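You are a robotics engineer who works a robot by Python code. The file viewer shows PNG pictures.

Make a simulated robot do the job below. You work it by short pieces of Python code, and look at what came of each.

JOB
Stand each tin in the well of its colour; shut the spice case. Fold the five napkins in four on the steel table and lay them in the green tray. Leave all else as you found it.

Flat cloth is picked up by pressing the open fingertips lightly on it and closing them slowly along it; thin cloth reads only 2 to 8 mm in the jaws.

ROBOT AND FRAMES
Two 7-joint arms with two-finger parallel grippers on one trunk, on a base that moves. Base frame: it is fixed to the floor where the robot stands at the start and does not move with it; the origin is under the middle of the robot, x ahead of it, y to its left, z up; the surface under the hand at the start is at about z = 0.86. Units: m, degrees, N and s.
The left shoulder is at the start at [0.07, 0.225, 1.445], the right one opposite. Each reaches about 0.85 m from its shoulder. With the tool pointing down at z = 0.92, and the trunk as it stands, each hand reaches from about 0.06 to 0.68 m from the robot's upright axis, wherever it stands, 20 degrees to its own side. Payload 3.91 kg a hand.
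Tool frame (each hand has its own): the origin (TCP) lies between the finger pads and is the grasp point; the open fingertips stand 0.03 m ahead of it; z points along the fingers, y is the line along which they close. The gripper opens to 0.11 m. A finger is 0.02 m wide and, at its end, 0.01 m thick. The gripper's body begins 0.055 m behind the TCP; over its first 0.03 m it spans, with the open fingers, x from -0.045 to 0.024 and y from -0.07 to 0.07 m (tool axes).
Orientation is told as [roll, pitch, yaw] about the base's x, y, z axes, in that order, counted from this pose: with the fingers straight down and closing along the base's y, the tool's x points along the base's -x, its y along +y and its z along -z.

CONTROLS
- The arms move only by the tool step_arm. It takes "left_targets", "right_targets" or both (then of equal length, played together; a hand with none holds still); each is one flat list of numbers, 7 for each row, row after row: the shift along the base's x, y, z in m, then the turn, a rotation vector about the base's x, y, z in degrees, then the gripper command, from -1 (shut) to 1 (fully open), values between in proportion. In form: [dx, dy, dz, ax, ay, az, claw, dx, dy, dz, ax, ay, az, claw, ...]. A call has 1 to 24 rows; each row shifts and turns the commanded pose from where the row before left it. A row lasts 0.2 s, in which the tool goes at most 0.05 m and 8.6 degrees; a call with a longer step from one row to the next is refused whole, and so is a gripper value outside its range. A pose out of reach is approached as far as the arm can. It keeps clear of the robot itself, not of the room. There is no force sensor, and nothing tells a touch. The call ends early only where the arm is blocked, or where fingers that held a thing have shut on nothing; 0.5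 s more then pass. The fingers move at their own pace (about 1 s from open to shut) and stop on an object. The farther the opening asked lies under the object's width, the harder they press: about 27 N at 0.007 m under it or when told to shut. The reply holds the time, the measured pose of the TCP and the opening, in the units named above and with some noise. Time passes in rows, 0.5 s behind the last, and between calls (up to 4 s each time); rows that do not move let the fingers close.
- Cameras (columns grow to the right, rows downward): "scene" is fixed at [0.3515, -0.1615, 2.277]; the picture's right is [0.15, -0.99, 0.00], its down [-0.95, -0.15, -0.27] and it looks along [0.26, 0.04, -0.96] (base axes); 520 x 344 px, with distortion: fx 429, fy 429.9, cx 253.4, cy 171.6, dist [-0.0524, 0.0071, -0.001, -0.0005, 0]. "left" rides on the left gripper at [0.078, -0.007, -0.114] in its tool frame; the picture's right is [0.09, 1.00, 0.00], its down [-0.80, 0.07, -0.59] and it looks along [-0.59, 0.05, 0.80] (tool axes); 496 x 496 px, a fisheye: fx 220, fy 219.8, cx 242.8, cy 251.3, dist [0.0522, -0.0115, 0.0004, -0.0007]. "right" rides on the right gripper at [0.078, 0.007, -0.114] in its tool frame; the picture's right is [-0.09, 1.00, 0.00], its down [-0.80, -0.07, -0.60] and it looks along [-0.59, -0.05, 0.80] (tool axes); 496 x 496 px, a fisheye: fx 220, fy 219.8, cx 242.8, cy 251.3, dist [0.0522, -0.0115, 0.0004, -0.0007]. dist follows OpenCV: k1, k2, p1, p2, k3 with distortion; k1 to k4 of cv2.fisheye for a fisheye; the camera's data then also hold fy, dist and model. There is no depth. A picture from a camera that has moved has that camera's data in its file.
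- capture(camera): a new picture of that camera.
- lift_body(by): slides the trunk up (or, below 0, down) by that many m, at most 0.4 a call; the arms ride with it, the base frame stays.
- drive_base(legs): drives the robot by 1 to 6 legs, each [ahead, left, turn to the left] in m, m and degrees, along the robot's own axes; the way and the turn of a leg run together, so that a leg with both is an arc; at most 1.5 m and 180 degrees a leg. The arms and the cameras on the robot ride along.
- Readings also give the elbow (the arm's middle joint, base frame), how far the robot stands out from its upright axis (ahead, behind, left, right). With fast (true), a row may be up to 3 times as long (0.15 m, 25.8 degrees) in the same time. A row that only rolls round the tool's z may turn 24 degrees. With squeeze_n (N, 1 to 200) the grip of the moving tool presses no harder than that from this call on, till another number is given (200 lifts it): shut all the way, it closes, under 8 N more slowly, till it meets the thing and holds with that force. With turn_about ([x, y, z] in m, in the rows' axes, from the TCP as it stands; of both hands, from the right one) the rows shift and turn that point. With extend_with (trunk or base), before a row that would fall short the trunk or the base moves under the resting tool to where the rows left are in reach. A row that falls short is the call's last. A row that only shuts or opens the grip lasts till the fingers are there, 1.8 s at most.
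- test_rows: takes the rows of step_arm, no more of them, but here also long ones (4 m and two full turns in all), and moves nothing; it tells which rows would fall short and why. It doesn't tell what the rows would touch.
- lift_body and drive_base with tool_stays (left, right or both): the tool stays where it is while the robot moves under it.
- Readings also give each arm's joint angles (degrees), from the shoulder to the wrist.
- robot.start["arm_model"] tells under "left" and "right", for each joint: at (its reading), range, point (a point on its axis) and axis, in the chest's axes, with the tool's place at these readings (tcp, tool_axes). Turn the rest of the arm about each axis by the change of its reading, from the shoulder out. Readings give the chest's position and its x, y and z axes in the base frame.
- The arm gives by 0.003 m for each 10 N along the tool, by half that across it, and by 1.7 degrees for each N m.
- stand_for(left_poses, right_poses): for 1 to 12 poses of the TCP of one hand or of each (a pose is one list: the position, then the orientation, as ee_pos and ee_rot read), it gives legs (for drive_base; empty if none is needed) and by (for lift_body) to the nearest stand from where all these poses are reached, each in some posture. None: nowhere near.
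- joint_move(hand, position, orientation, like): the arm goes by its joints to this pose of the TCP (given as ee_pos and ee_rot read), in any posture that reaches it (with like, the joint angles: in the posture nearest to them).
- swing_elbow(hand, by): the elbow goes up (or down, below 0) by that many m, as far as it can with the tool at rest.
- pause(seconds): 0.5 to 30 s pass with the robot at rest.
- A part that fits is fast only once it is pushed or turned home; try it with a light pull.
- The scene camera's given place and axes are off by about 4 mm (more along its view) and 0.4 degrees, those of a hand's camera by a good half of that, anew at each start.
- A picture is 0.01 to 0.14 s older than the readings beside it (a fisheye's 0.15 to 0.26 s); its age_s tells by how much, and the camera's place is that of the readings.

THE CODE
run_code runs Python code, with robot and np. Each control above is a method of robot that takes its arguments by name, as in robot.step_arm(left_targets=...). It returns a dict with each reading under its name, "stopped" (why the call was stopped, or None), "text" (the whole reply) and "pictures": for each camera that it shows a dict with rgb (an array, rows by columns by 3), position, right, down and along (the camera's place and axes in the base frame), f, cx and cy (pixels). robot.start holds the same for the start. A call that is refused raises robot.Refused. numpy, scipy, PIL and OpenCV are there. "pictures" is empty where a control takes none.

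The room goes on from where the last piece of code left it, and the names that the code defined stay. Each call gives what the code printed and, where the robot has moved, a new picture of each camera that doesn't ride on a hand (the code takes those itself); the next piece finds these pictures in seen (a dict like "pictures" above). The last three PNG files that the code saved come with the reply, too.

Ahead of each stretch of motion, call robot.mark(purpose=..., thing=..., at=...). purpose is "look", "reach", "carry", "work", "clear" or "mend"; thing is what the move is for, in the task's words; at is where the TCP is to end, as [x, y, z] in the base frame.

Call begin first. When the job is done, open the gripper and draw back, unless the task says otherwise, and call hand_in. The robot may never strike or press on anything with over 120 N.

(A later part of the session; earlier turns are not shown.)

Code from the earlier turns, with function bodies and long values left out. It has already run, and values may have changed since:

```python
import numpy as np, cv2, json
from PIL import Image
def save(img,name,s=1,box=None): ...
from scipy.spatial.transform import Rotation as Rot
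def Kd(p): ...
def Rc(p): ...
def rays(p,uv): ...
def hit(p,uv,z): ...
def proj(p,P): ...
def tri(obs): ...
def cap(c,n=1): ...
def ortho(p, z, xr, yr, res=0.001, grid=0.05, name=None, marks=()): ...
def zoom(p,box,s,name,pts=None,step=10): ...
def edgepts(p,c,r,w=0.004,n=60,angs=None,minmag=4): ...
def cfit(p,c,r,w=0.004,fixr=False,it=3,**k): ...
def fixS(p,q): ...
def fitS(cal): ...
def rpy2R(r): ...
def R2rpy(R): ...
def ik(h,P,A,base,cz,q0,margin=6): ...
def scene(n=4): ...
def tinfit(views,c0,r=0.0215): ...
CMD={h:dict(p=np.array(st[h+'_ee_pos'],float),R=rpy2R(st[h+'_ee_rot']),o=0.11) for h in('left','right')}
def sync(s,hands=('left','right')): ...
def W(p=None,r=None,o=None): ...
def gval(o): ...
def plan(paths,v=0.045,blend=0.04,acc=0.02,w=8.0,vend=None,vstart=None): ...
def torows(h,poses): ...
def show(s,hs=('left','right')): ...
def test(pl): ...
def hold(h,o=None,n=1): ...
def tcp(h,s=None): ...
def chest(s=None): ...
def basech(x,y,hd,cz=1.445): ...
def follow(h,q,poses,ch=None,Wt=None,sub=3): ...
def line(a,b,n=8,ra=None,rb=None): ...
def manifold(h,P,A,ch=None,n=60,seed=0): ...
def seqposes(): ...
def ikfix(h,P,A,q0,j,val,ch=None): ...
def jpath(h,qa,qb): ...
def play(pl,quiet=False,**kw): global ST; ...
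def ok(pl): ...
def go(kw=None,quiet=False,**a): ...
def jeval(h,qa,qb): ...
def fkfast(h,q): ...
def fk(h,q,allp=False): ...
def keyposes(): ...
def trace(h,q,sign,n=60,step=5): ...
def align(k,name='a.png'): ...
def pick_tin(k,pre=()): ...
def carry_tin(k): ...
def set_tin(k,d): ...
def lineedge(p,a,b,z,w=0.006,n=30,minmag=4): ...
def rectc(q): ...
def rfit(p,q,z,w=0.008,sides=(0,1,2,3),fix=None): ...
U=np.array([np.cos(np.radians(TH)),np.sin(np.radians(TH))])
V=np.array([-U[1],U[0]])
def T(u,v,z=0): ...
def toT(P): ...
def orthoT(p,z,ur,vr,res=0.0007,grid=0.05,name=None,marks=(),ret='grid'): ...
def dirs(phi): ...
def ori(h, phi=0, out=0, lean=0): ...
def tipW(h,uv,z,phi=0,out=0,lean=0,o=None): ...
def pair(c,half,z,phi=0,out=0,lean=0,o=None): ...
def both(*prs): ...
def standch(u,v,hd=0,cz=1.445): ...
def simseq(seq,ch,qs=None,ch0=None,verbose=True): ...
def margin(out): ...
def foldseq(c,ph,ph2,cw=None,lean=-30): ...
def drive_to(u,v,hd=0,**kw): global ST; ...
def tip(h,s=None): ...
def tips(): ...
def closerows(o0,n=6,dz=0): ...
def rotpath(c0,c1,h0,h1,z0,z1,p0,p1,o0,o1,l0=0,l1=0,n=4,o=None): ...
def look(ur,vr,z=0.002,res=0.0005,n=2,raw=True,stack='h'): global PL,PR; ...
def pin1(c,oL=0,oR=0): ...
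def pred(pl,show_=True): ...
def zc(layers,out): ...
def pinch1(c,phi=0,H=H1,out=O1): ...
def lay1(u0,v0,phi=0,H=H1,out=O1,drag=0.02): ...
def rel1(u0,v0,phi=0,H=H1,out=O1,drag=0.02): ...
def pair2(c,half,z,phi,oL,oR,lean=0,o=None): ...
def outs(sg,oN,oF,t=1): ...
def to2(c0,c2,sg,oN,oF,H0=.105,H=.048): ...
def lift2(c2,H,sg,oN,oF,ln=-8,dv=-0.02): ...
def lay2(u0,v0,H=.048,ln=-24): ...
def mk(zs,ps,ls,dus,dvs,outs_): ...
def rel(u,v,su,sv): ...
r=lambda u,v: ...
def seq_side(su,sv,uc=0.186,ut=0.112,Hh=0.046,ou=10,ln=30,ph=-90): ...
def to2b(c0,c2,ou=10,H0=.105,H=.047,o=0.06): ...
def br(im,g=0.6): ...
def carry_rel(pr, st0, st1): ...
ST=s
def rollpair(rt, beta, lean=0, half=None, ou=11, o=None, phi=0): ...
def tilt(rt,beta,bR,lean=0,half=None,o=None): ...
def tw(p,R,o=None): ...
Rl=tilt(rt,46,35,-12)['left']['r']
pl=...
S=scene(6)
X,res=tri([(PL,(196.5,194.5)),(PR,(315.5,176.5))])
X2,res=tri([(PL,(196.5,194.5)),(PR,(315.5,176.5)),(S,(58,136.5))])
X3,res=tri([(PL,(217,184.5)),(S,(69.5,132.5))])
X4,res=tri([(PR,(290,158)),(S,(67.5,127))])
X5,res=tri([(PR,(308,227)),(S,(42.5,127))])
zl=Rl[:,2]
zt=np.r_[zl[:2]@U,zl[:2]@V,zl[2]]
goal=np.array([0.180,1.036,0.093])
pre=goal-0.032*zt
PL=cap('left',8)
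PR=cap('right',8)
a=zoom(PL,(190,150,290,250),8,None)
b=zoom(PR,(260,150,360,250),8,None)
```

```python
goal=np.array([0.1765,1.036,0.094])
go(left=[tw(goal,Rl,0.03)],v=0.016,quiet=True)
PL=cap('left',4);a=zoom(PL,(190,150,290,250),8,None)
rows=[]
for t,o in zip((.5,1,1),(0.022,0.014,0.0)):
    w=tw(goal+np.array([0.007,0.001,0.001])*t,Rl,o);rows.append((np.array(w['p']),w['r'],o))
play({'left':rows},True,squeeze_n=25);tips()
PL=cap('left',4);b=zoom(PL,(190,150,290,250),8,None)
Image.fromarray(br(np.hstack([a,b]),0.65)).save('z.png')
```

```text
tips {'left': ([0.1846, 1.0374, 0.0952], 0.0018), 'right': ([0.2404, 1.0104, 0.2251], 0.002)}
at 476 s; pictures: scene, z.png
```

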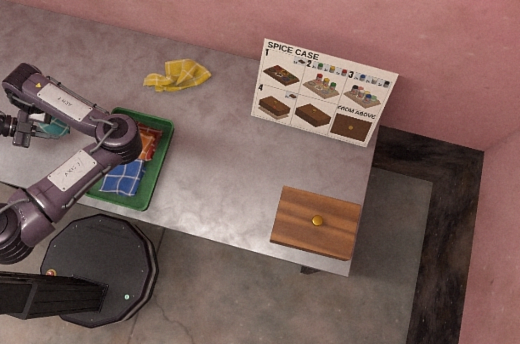

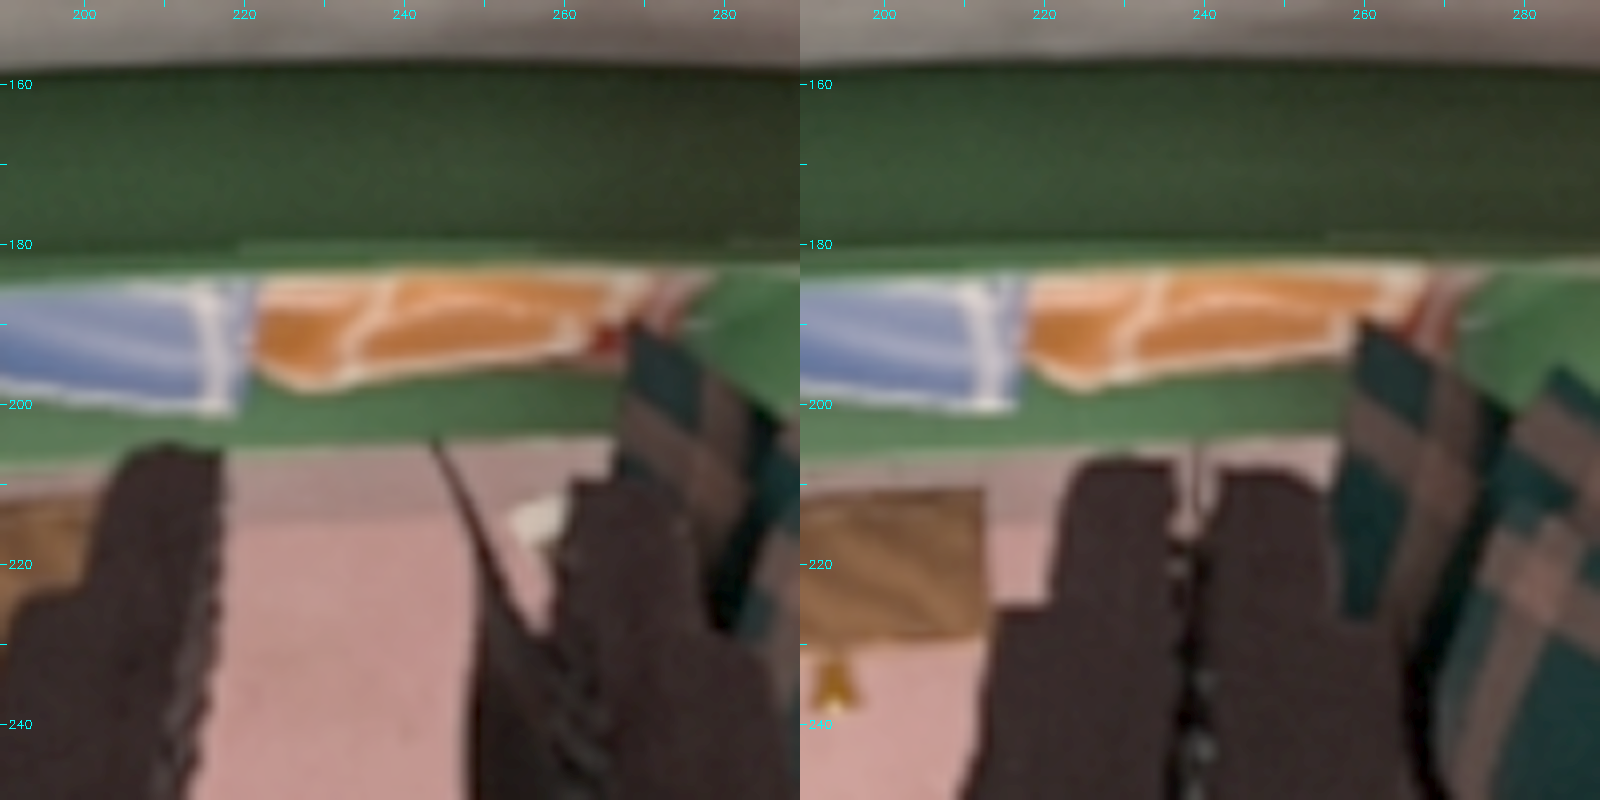

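```python
RL=lambda ou,ln=0,ph=0: ori('left',ph,ou,ln)
RR=lambda ou,ln=0,ph=0: ori('right',ph,ou,ln)
pl=plan(dict(left=[tw((0.20,1.10,0.13),RL(55,-10)),tw((0.225,1.145,0.205),RL(50,-8))]),v=0.035,blend=0.03);print(ok(pl),pred(pl));play(pl,True)
robot.mark(purpose='mend',thing='teal napkin (let it hang open)',at=[float(x) for x in T(0.24,1.24,0.35)])
play({'right':hold('right',0.03,1)},True)
pl=plan(dict(left=[tw((0.235,1.19,0.28),RL(48,-6)),tw((0.24,1.22,0.335),RL(48,-5))],right=[tw((0.235,0.985,0.20),RR(28,-12),0.035),tw((0.225,1.02,0.13),RR(50,-8),0.04)]),v=0.035,blend=0.03)
good=ok(pl);print(good,pred(pl))
if good:
    play(pl,True);tips();print(ST['left_joint angles'],ST['right_joint angles'])
    PL=cap('left',8);PR=cap('right',8);S=scene(6)
    a=zoom(PL,(150,110,350,310),4,None);b=zoom(PR,(140,90,340,290),4,None)
    Image.fromarray(br(np.hstack([a,b]),0.65)).save('z.png')
    zoom(S,(0,70,100,170),8,'s.png')
```

```text
pred left min [ 48.  51. -99.  96. -32.  13.  29.] max [ 67.  65. -96. 103.  -8.  23.  34.]
True 52.48836619970629
  pred left min [ 69.  66. -96. 104. -54.  24.  35.] max [ 84.  75. -90. 106. -34.  35.  37.]
  pred right min [ 51.  33. -88.  93. -68. -24.  32.] max [ 74.  47. -86. 109. -29.   9.  66.]
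True 15.88509021927085
tips {'left': ([0.2418, 1.2206, 0.3347], 0.0018), 'right': ([0.2251, 1.0199, 0.1303], 0.0398)}
[82.0, 75.4, -87.2, 106.1, -54.6, 35.0, 37.1] [51.8, 45.7, -88.0, 94.8, -28.6, 8.4, 32.2]
at 484 s; pictures: scene, z.png, s.png
```

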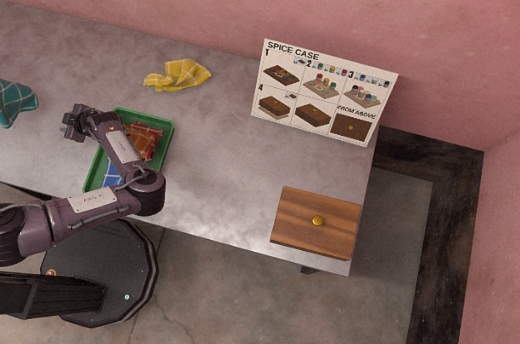

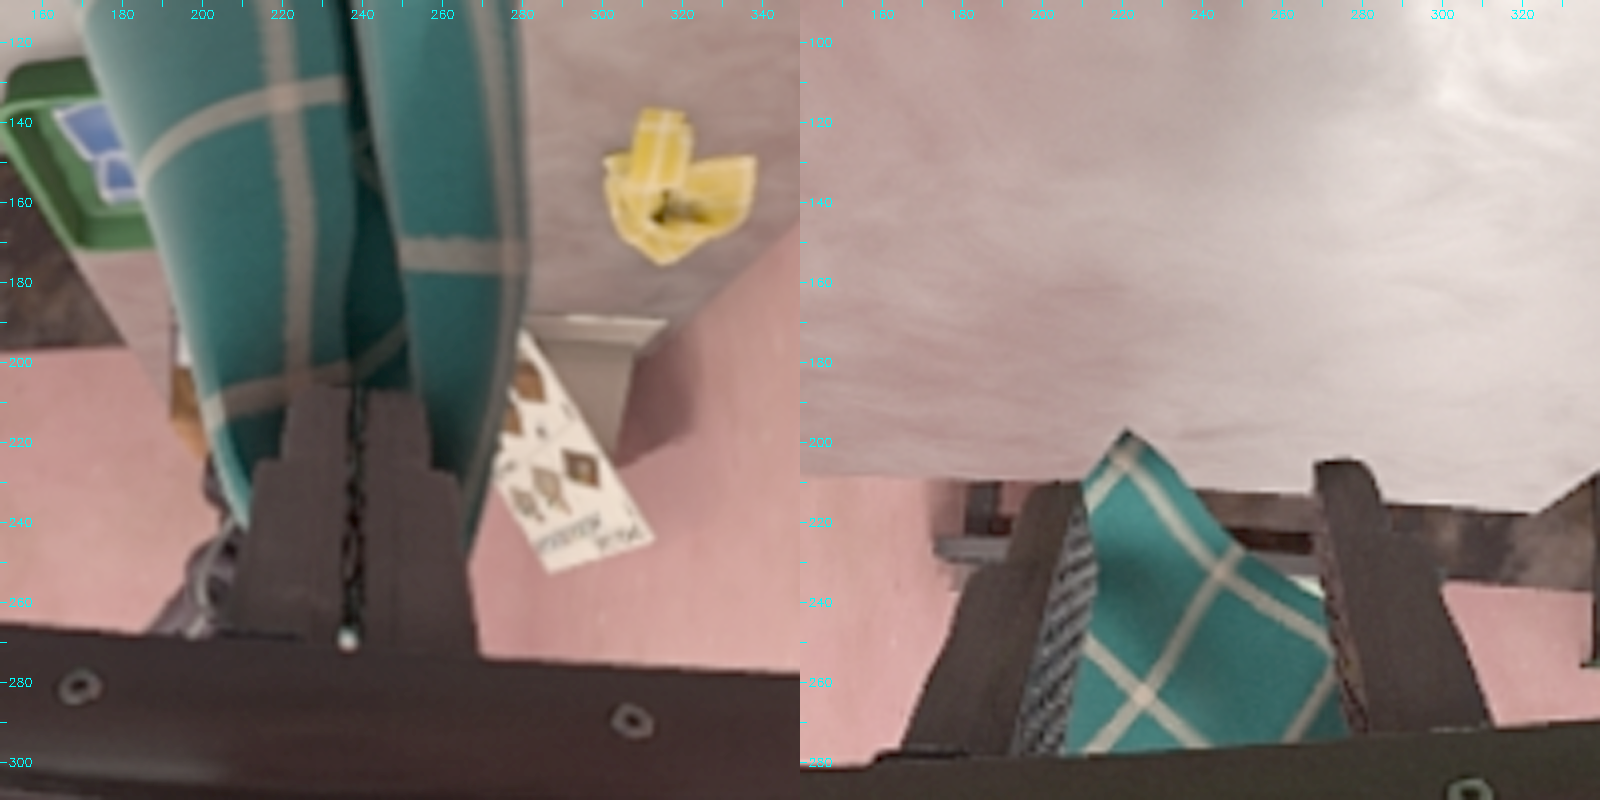

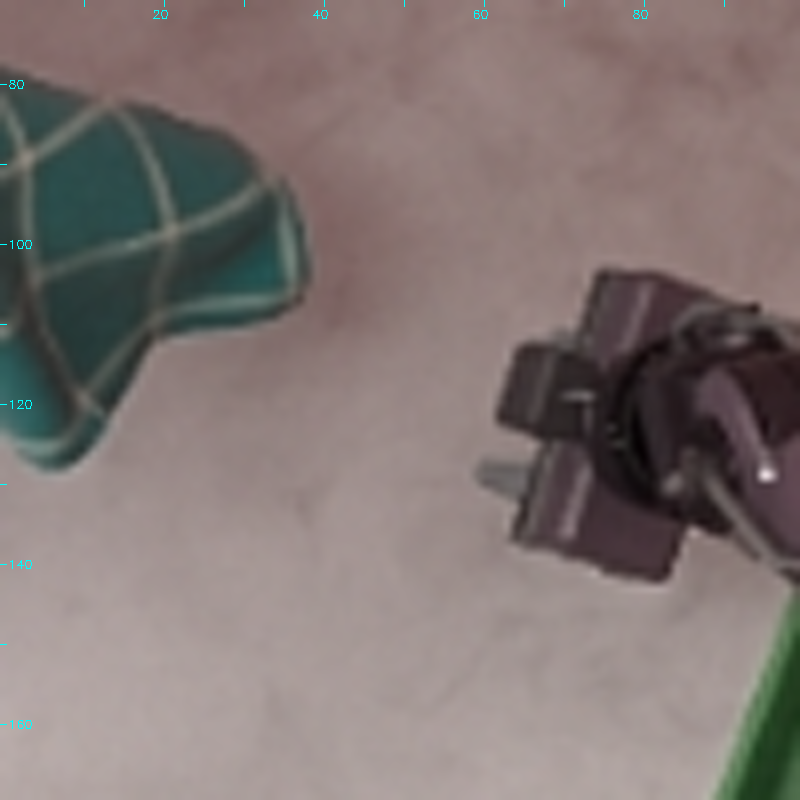

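```python
a=zoom(PL,(120,0,360,240),3.6,None);b=zoom(PR,(120,120,360,360),3.6,None)
Image.fromarray(br(np.hstack([a,b]),0.65)).save('z.png')
print(toT(np.array(PL['position'])).round(3),toT(np.array(PR['position'])).round(3))
X,res=tri([(PR,(221,197)),(S,(37,106))]);print(toT(X).round(3),res,proj(PL,X))
```

```text
[0.233 1.38  0.373] [0.214 0.86  0.163]
[0.272 1.17  0.066] [array([-0.9,  0.1]), array([-0.1,  0.4])] [257.9392  53.0537]
at 484 s; pictures: z.png
```

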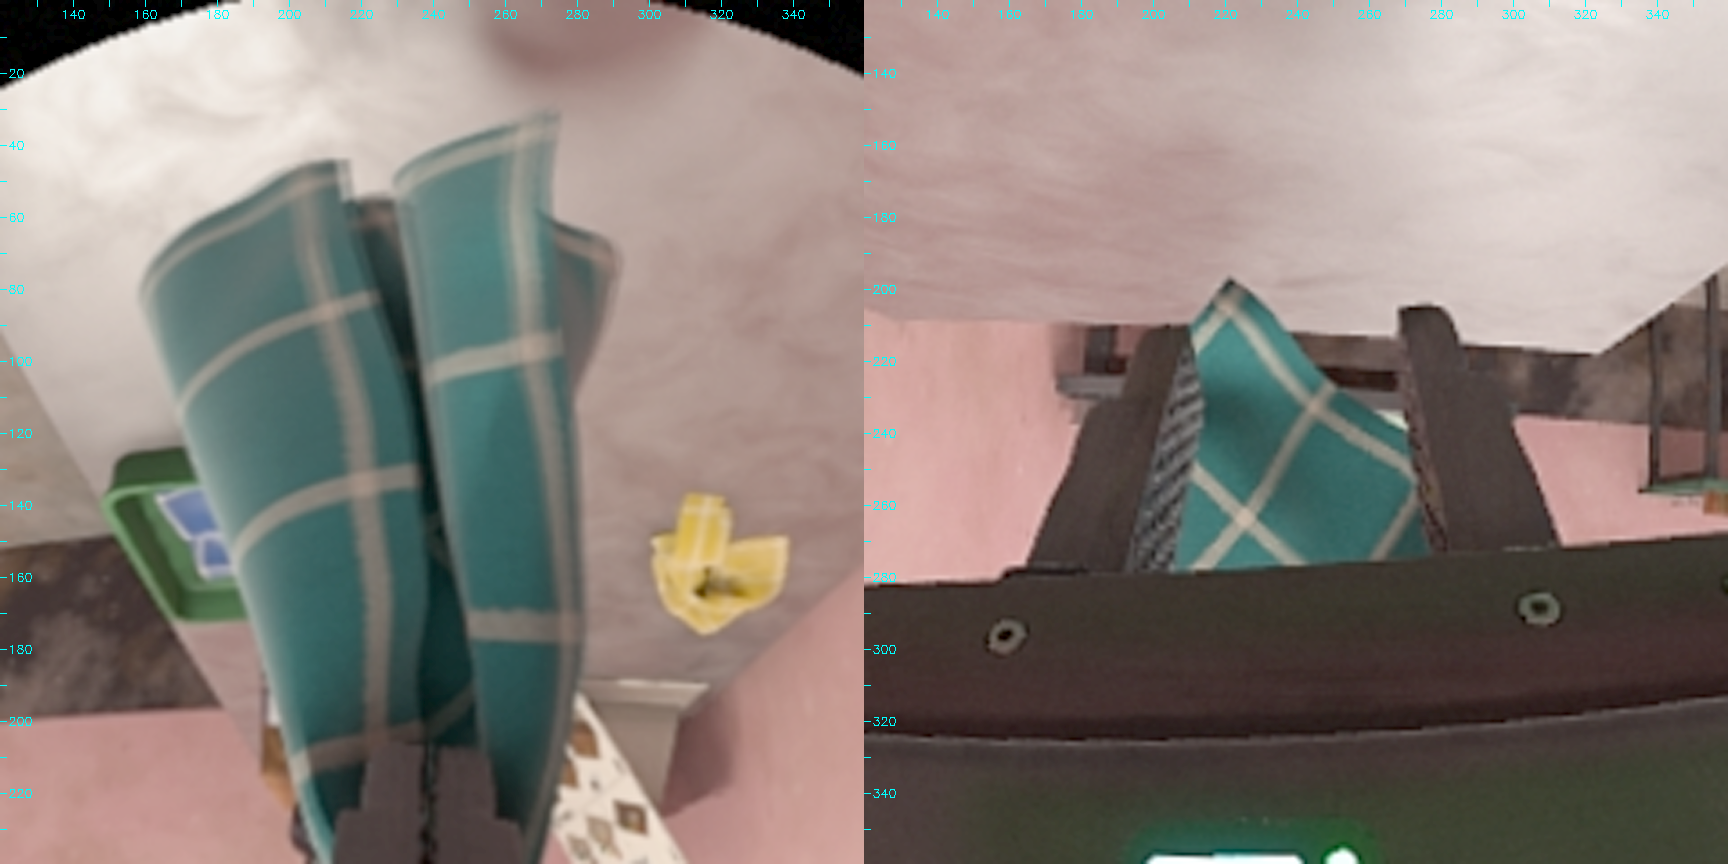

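```python
def sim1(h,poses,verbose=True):
    pl=plan({h:poses},v=0.04,blend=0.02);Q=follow(h,ST[h+'_joint angles'],pl[h],sub=1);g=ok(pl)
    if verbose: print(h,g,'end',Q[-1].round(0),'j5 range',Q[:,4].min().round(0),Q[:,4].max().round(0))
    return pl
for p,R_ in(((0.15,1.15,0.33),RL(48,0,-70)),((0.18,1.15,0.31),RL(35,0,-70)),((0.2,1.2,0.31),RL(48,0,-50)),((0.26,1.22,0.33),RL(10,-25,0)),((0.28,1.22,0.33),RL(0,-40,0)),((0.30,1.15,0.33),RL(48,0,90)),((0.30,1.15,0.33),RL(48,0,130))):
    sim1('left',[tw(p,R_)])
```

```text
left True end [  99.   27. -112.   80.  -98.   55.  -32.] j5 range -98.0 -57.0
left True end [  99.   30. -107.   84.  -91.   42.  -22.] j5 range -91.0 -57.0
left True end [  96.   36. -112.   72.  -93.   56.  -26.] j5 range -93.0 -57.0
left True end [ 91.  66. -88. 124. -70. -13.  54.] j5 range -70.0 -55.0
left True end [ 88.  60. -91. 129. -71. -39.  62.] j5 range -71.0 -54.0
left True end [ 77.  45. -83. 124. -79. -55. 160.] j5 range -79.0 -33.0
TEST: left hand would fall short: row 13, 14, 15, 16, 17 (row 13: joint 5, 7 at its end (1 is at the shoulder); short by 0.005 m and 4.0 degrees; another posture of the arm reaches the last pose; with extend_with the robot looks for a place from which the rows are in reach)
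left False end [  85.   11.  -93.   96. -122.  -42.  230.] j5 range -122.0 -32.0
at 484 s; pictures: scene
```

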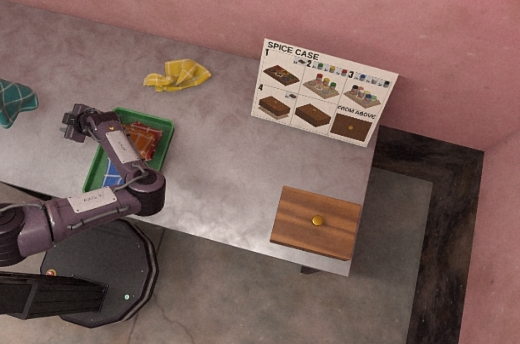

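```python
pl=sim1('left',[tw((0.262,1.23,0.345),RL(4,-26,0))])
pl=plan(dict(left=[tw((0.262,1.23,0.345),RL(4,-26,0))]),v=0.03,w=6)
play(pl,True);tips();print(ST['left_joint angles'])
PL=cap('left',8);PR=cap('right',8);S=scene(6)
a=zoom(PL,(160,60,380,280),3.8,None);b=zoom(PR,(130,90,350,310),3.8,None)
Image.fromarray(br(np.hstack([a,b]),0.65)).save('z.png')
zoom(S,(0,70,100,170),8,'s.png')
```

```text
left True end [ 94.  62. -88. 124. -78. -16.  60.] j5 range -78.0 -55.0
tips {'left': ([0.2644, 1.2302, 0.3448], 0.0018), 'right': ([0.2253, 1.0196, 0.1303], 0.0398)}
[96.9, 62.1, -90.5, 125.3, -77.0, -15.5, 60.7]
at 490 s; pictures: scene, z.png, s.png
```

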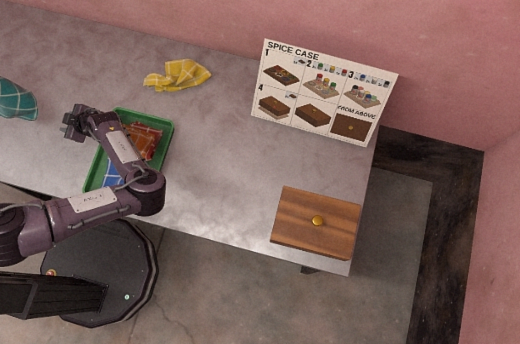

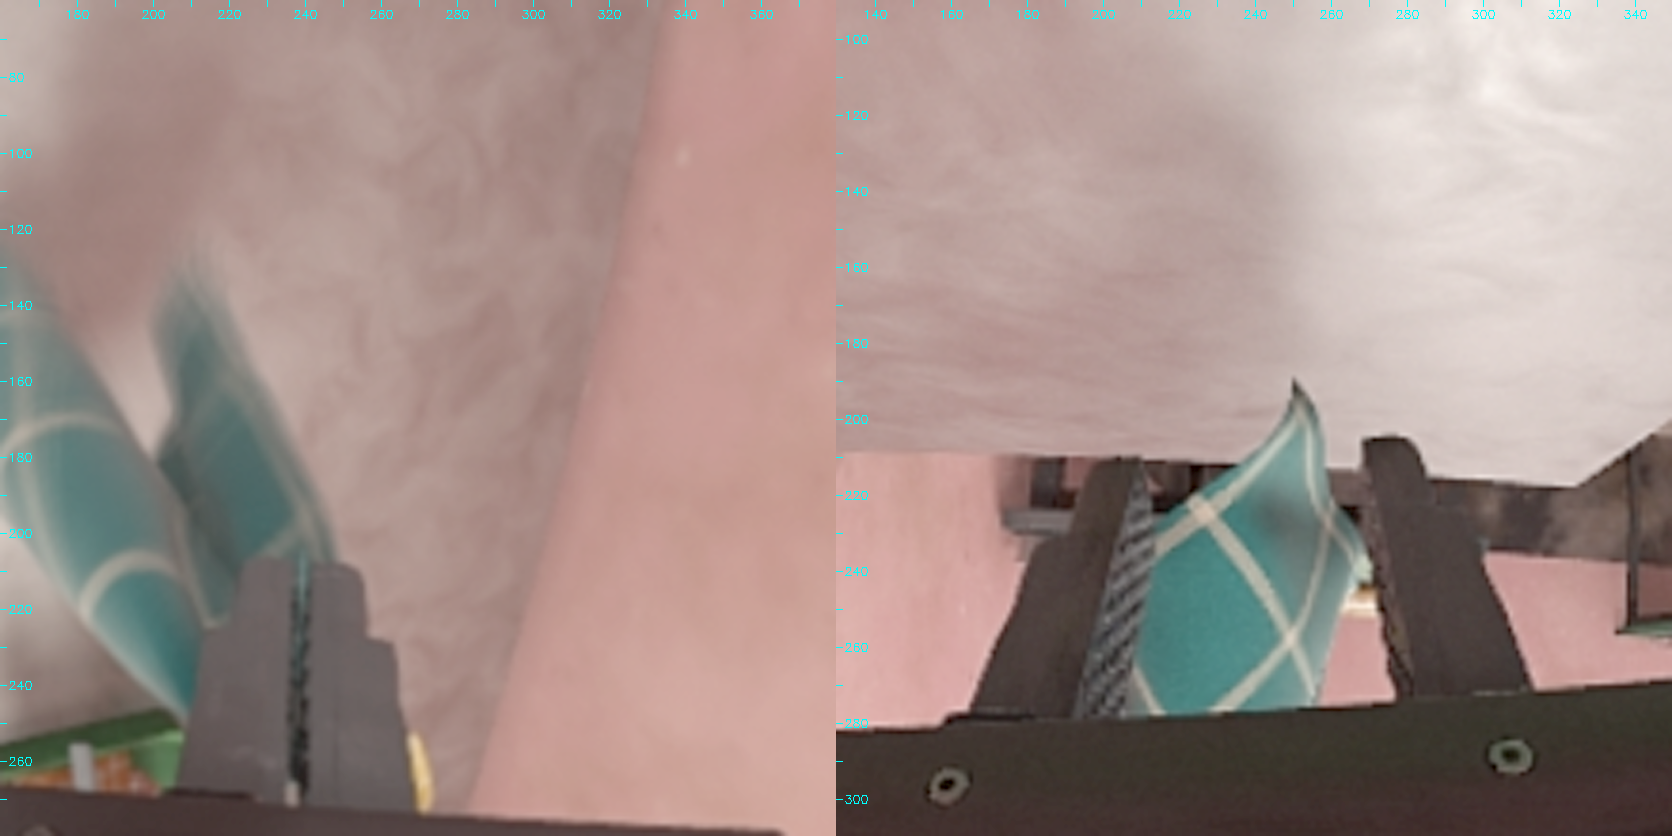

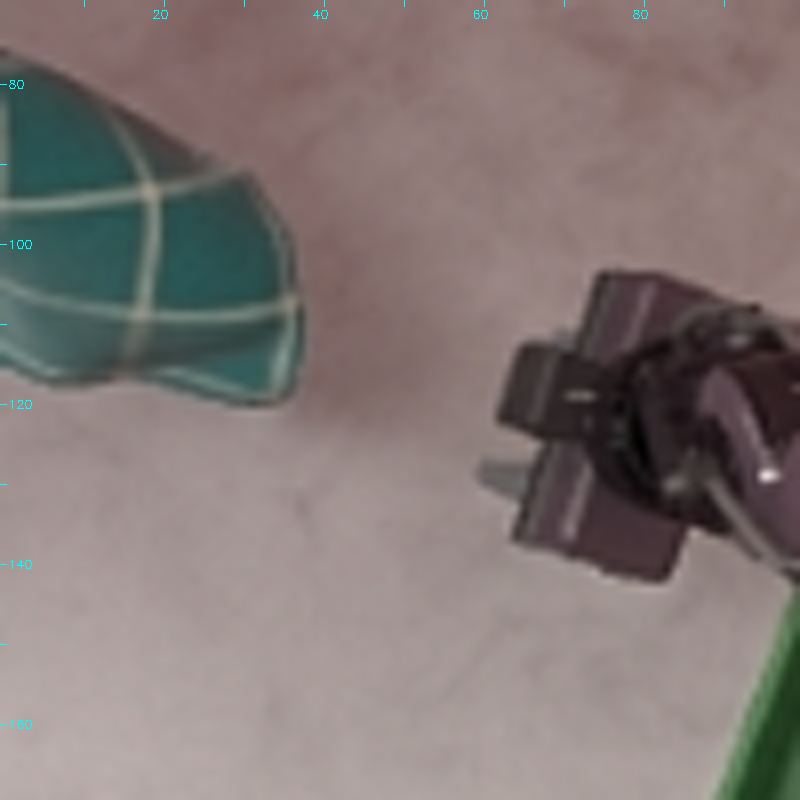

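```python
PL=cap('left',3);PR=cap('right',3);S=scene(3)
a=zoom(PL,(100,60,340,300),3.5,None);b=zoom(PR,(120,90,360,330),3.5,None)
Image.fromarray(br(np.hstack([a,b]),0.65)).save('z.png')
zoom(S,(0,70,100,170),8,'s.png');print(toT(np.array(PL['position'])).round(3))
```

```text
[0.198 1.318 0.467]
at 490 s; pictures: z.png, s.png
```

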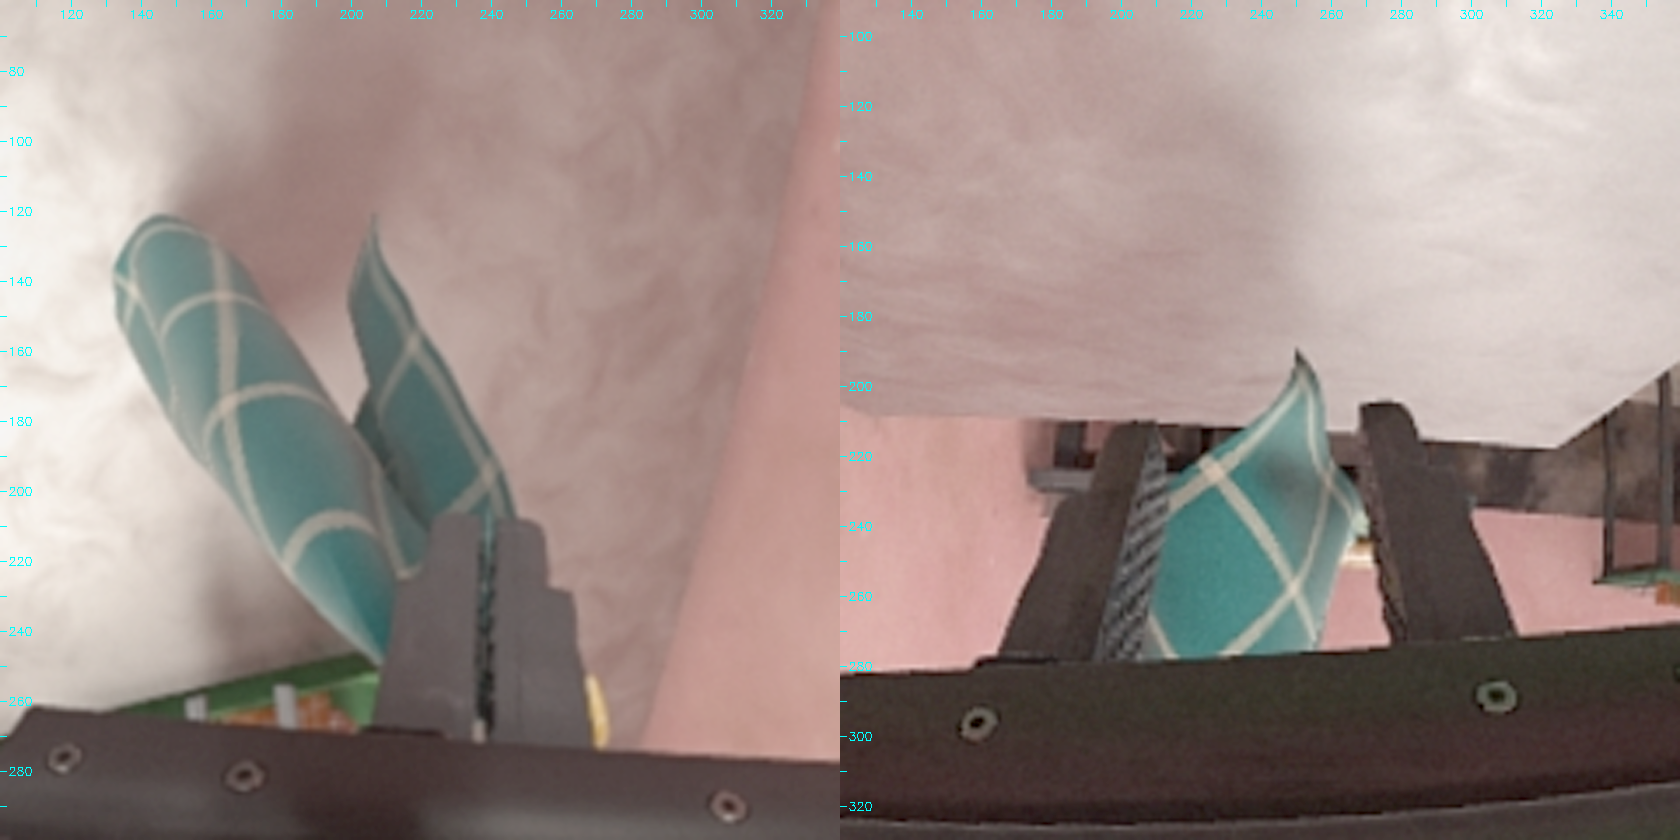

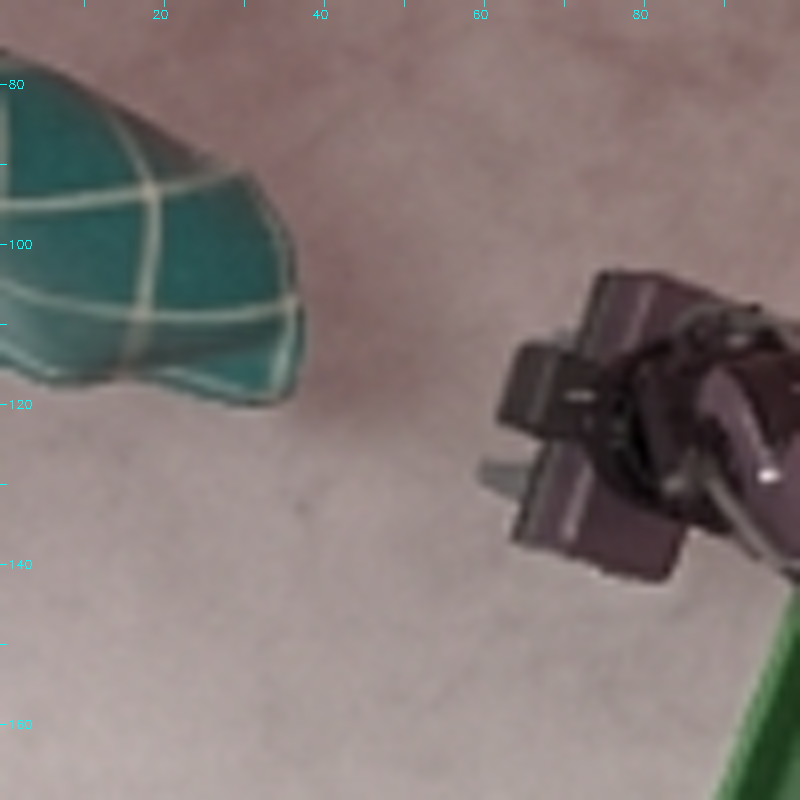

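```python
a=zoom(PL,(120,110,200,230),7,None);b=zoom(PR,(235,200,295,285),840/85,None)
Image.fromarray(br(np.hstack([a,b[:840]]),0.65)).save('z.png')
tp=T(*tip('left'))
for px in((134,138),(137,152),(146,121),(147,153),(160,188),(181,221),(206,120)):
    r_=rays(PL,px)[0];pts=np.array(PL['position'])+np.outer(np.arange(0.2,0.46,0.04),r_)
    print(px,[(toT(p).round(3).tolist(),round(float(np.linalg.norm(p-tp)),2),proj(PR,p).round(0).tolist()) for p in pts[2:6]])
```

```text
(134, 138) [([0.196, 1.267, 0.192], 0.17, [264.0, 282.0]), ([0.196, 1.26, 0.153], 0.21, [266.0, 261.0]), ([0.195, 1.252, 0.113], 0.24, [268.0, 239.0]), ([0.195, 1.245, 0.074], 0.28, [269.0, 216.0])]
(137, 152) [([0.198, 1.25, 0.196], 0.16, [263.0, 284.0]), ([0.198, 1.241, 0.157], 0.2, [265.0, 263.0]), ([0.197, 1.231, 0.118], 0.24, [267.0, 240.0]), ([0.197, 1.221, 0.079], 0.27, [269.0, 216.0])]
(146, 121) [([0.211, 1.285, 0.19], 0.17, [256.0, 279.0]), ([0.213, 1.28, 0.15], 0.21, [256.0, 259.0]), ([0.215, 1.275, 0.11], 0.24, [257.0, 238.0]), ([0.217, 1.271, 0.071], 0.28, [257.0, 217.0])]
(147, 153) [([0.209, 1.248, 0.196], 0.16, [257.0, 285.0]), ([0.211, 1.238, 0.158], 0.19, [258.0, 263.0]), ([0.212, 1.228, 0.119], 0.23, [258.0, 240.0]), ([0.214, 1.218, 0.08], 0.27, [259.0, 216.0])]
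(160, 188) [([0.219, 1.206, 0.212], 0.14, [250.0, 296.0]), ([0.223, 1.19, 0.175], 0.18, [249.0, 273.0]), ([0.226, 1.174, 0.138], 0.22, [249.0, 248.0]), ([0.229, 1.158, 0.102], 0.26, [248.0, 221.0])]
(181, 221) [([0.238, 1.168, 0.235], 0.13, [235.0, 314.0]), ([0.244, 1.146, 0.201], 0.17, [231.0, 293.0]), ([0.25, 1.125, 0.168], 0.21, [226.0, 268.0]), ([0.256, 1.103, 0.135], 0.25, [220.0, 238.0])]
(206, 120) [([0.28, 1.283, 0.202], 0.15, [220.0, 283.0]), ([0.292, 1.278, 0.164], 0.19, [215.0, 263.0]), ([0.304, 1.273, 0.126], 0.23, [210.0, 243.0]), ([0.315, 1.268, 0.088], 0.26, [205.0, 223.0])]
at 490 s; pictures: z.png
```

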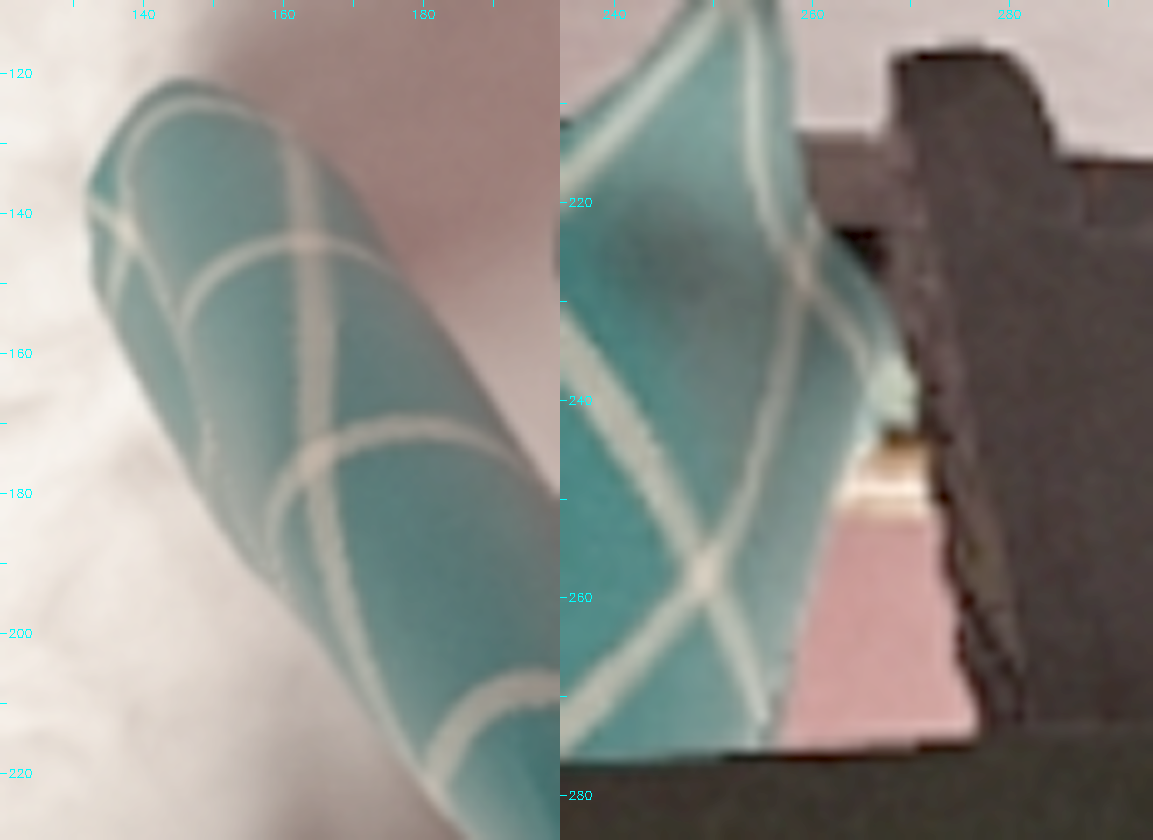

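```python
def spin(R_,a): return R_@Rot.from_euler('z',a,degrees=True).as_matrix()
for sgn in(1,-1):
    poses=[tw((0.262+(0.24-0.262)*t,1.23+0.02*t,0.345+0.025*t),spin(RL(4+38*t,-26+20*t,0),sgn*180*t)) for t in np.linspace(0,1,7)[1:]]
    pl=plan(dict(left=poses),v=0.03,w=8,blend=0.02);Q=follow('left',ST['left_joint angles'],pl['left'],sub=1);print(sgn,len(Q),Q[-1].round(0),Q[:,4].min().round(0),Q[:,6].min().round(0),Q[:,6].max().round(0))
    if abs(Q[:,6]).max()<168: best=pl
print(ok(best))
```

```text
1 24 [  99.   77.  -97.  106.  -62.   35. -143.] -75.0 -143.0 54.0
-1 26 [ 83.  76. -79. 105. -67.  33. 215.] -76.0 63.0 215.0
True
at 490 s; pictures: scene
```

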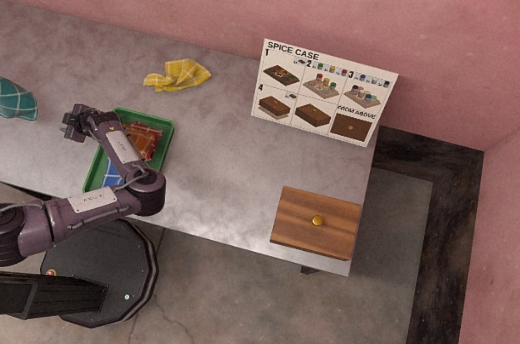

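```python
play(best,True);tips();print(ST['left_joint angles'])
```

```text
tips {'left': ([0.2422, 1.2505, 0.369], 0.0018), 'right': ([0.2254, 1.02, 0.1302], 0.0398)}
[97.6, 77.1, -95.5, 106.9, -62.3, 34.9, -143.0]
at 496 s; pictures: scene
```

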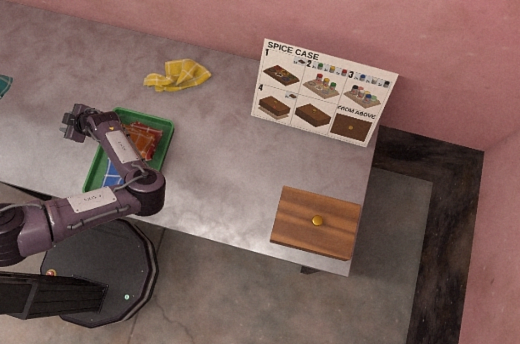

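```python
PL=cap('left',3);PR=cap('right',3);S=scene(3)
a=zoom(PL,(120,130,360,370),3.5,None);b=zoom(PR,(120,90,360,330),3.5,None)
Image.fromarray(br(np.hstack([a,b]),0.65)).save('z.png')
zoom(S,(0,70,100,170),8,'s.png');print(toT(np.array(PL['position'])).round(3))
```

```text
[0.233 1.29  0.529]
at 498 s; pictures: z.png, s.png
```

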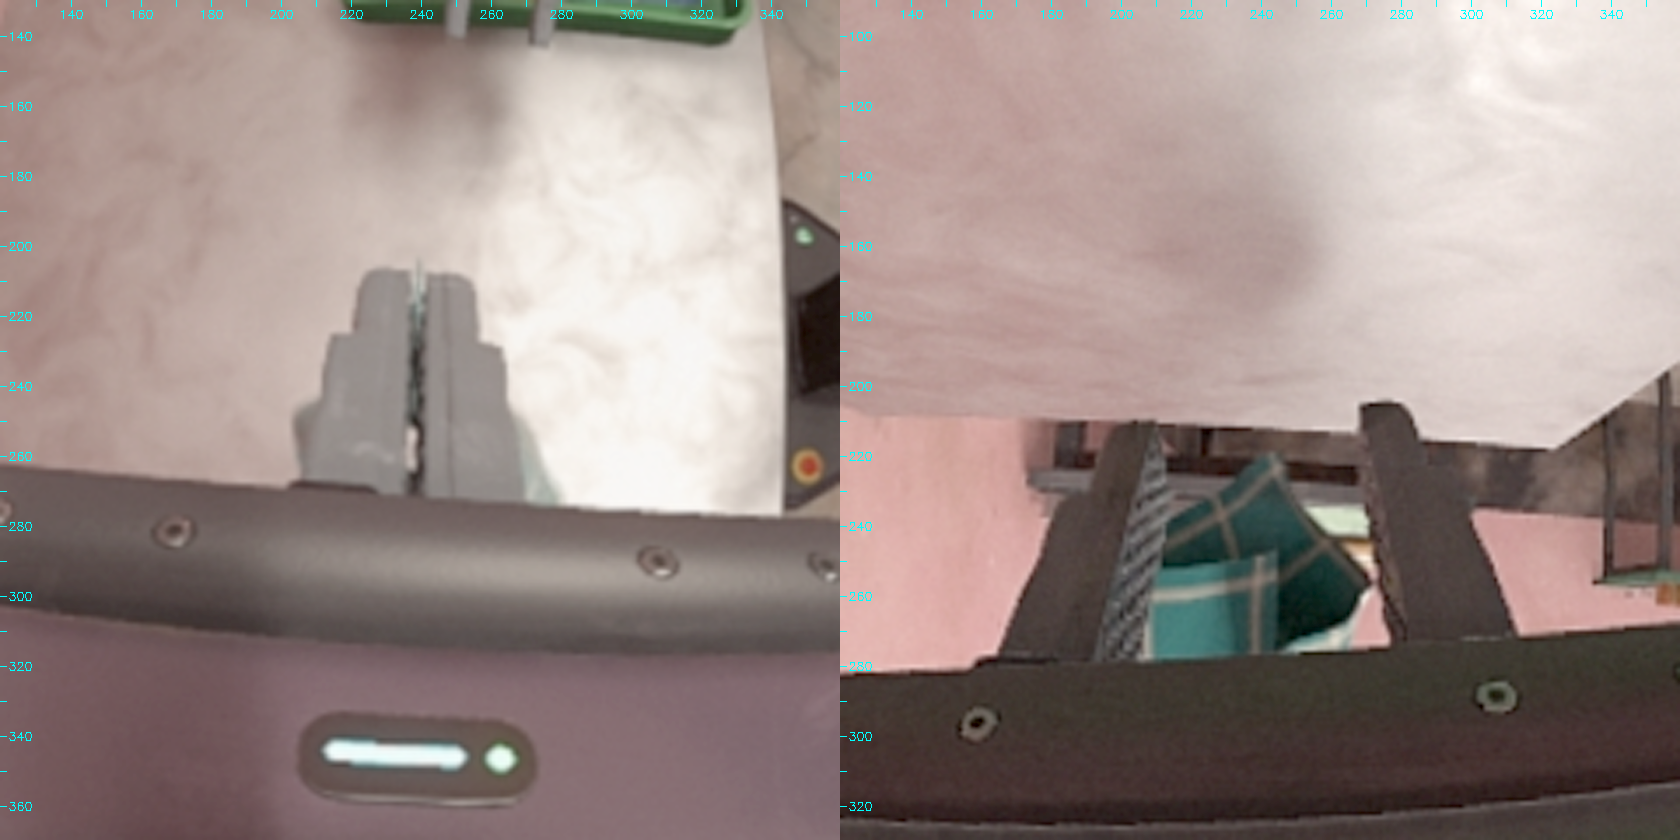

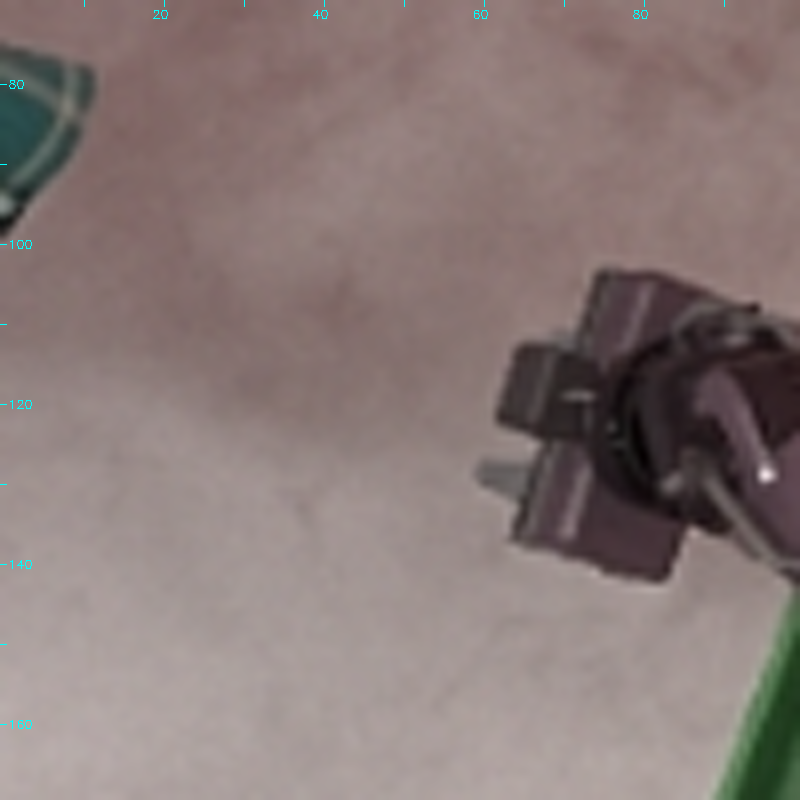

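```python
R0=CMD['left']['R'];PR0=PR
Rz=lambda a: Rot.from_euler('z',a,degrees=True).as_matrix()
pl=sim1('left',[tw((0.27,1.20,0.345),Rz(35)@R0),tw((0.305,1.17,0.325),Rz(70)@R0)])
pl=plan(dict(left=[tw((0.27,1.20,0.345),Rz(35)@R0),tw((0.305,1.17,0.325),Rz(70)@R0)]),v=0.025,w=6.5,blend=0.03)
play(pl,True);tips();print(ST['left_joint angles'])
```

```text
left True end [ 90.  58. -96. 125. -55. -36. -57.] j5 range -60.0 -44.0
tips {'left': ([0.3064, 1.1692, 0.3236], 0.0018), 'right': ([0.2251, 1.0193, 0.1303], 0.0398)}
[89.2, 58.2, -95.6, 125.6, -55.5, -36.5, -56.2]
at 502 s; pictures: scene
```

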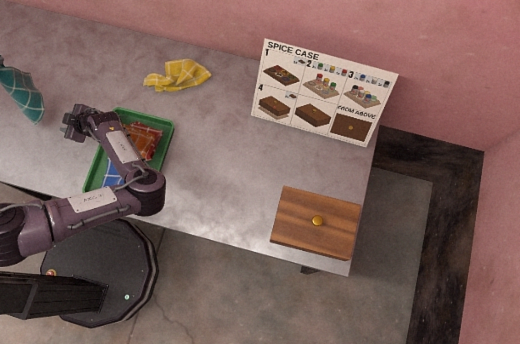

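```python
PL=cap('left',3);PR=cap('right',3);S=scene(4)
a=zoom(PR,(160,150,320,310),5.2,None);b=zoom(S,(0,80,80,160),10.4,None)
Image.fromarray(br(np.hstack([a,b]),0.65)).save('z.png')
```

```text
at 506 s; pictures: z.png
```

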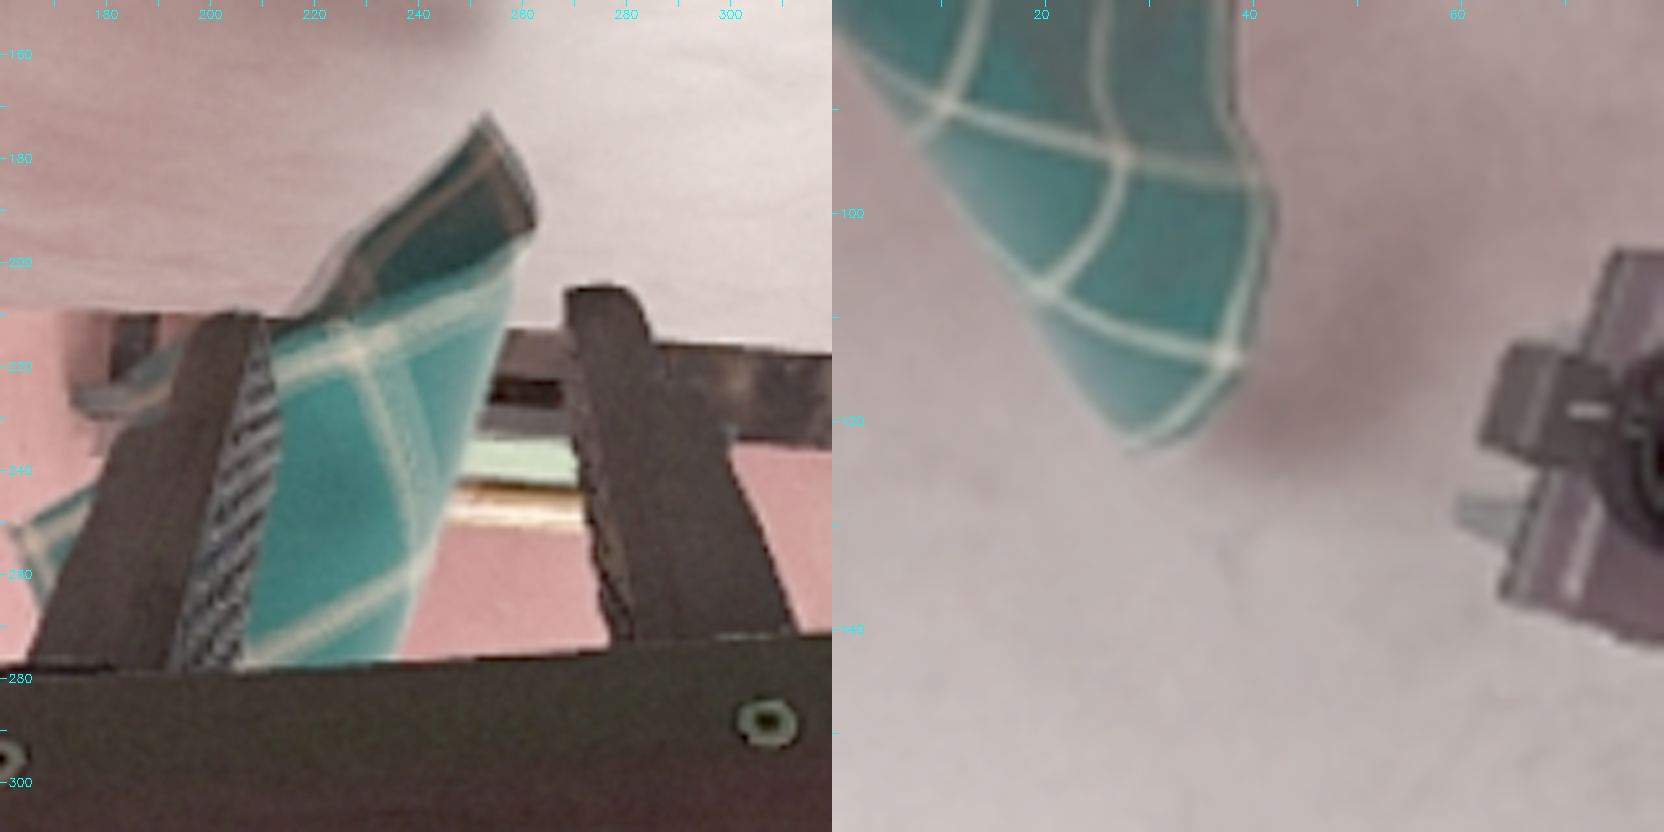

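```python
a=zoom(PR,(120,150,280,310),5.2,None);b=zoom(S,(0,50,80,130),10.4,None)
Image.fromarray(br(np.hstack([a,b]),0.65)).save('z.png')
save(PL['rgb'],'h.png',1.6)
```

```text
at 506 s; pictures: z.png, h.png
```

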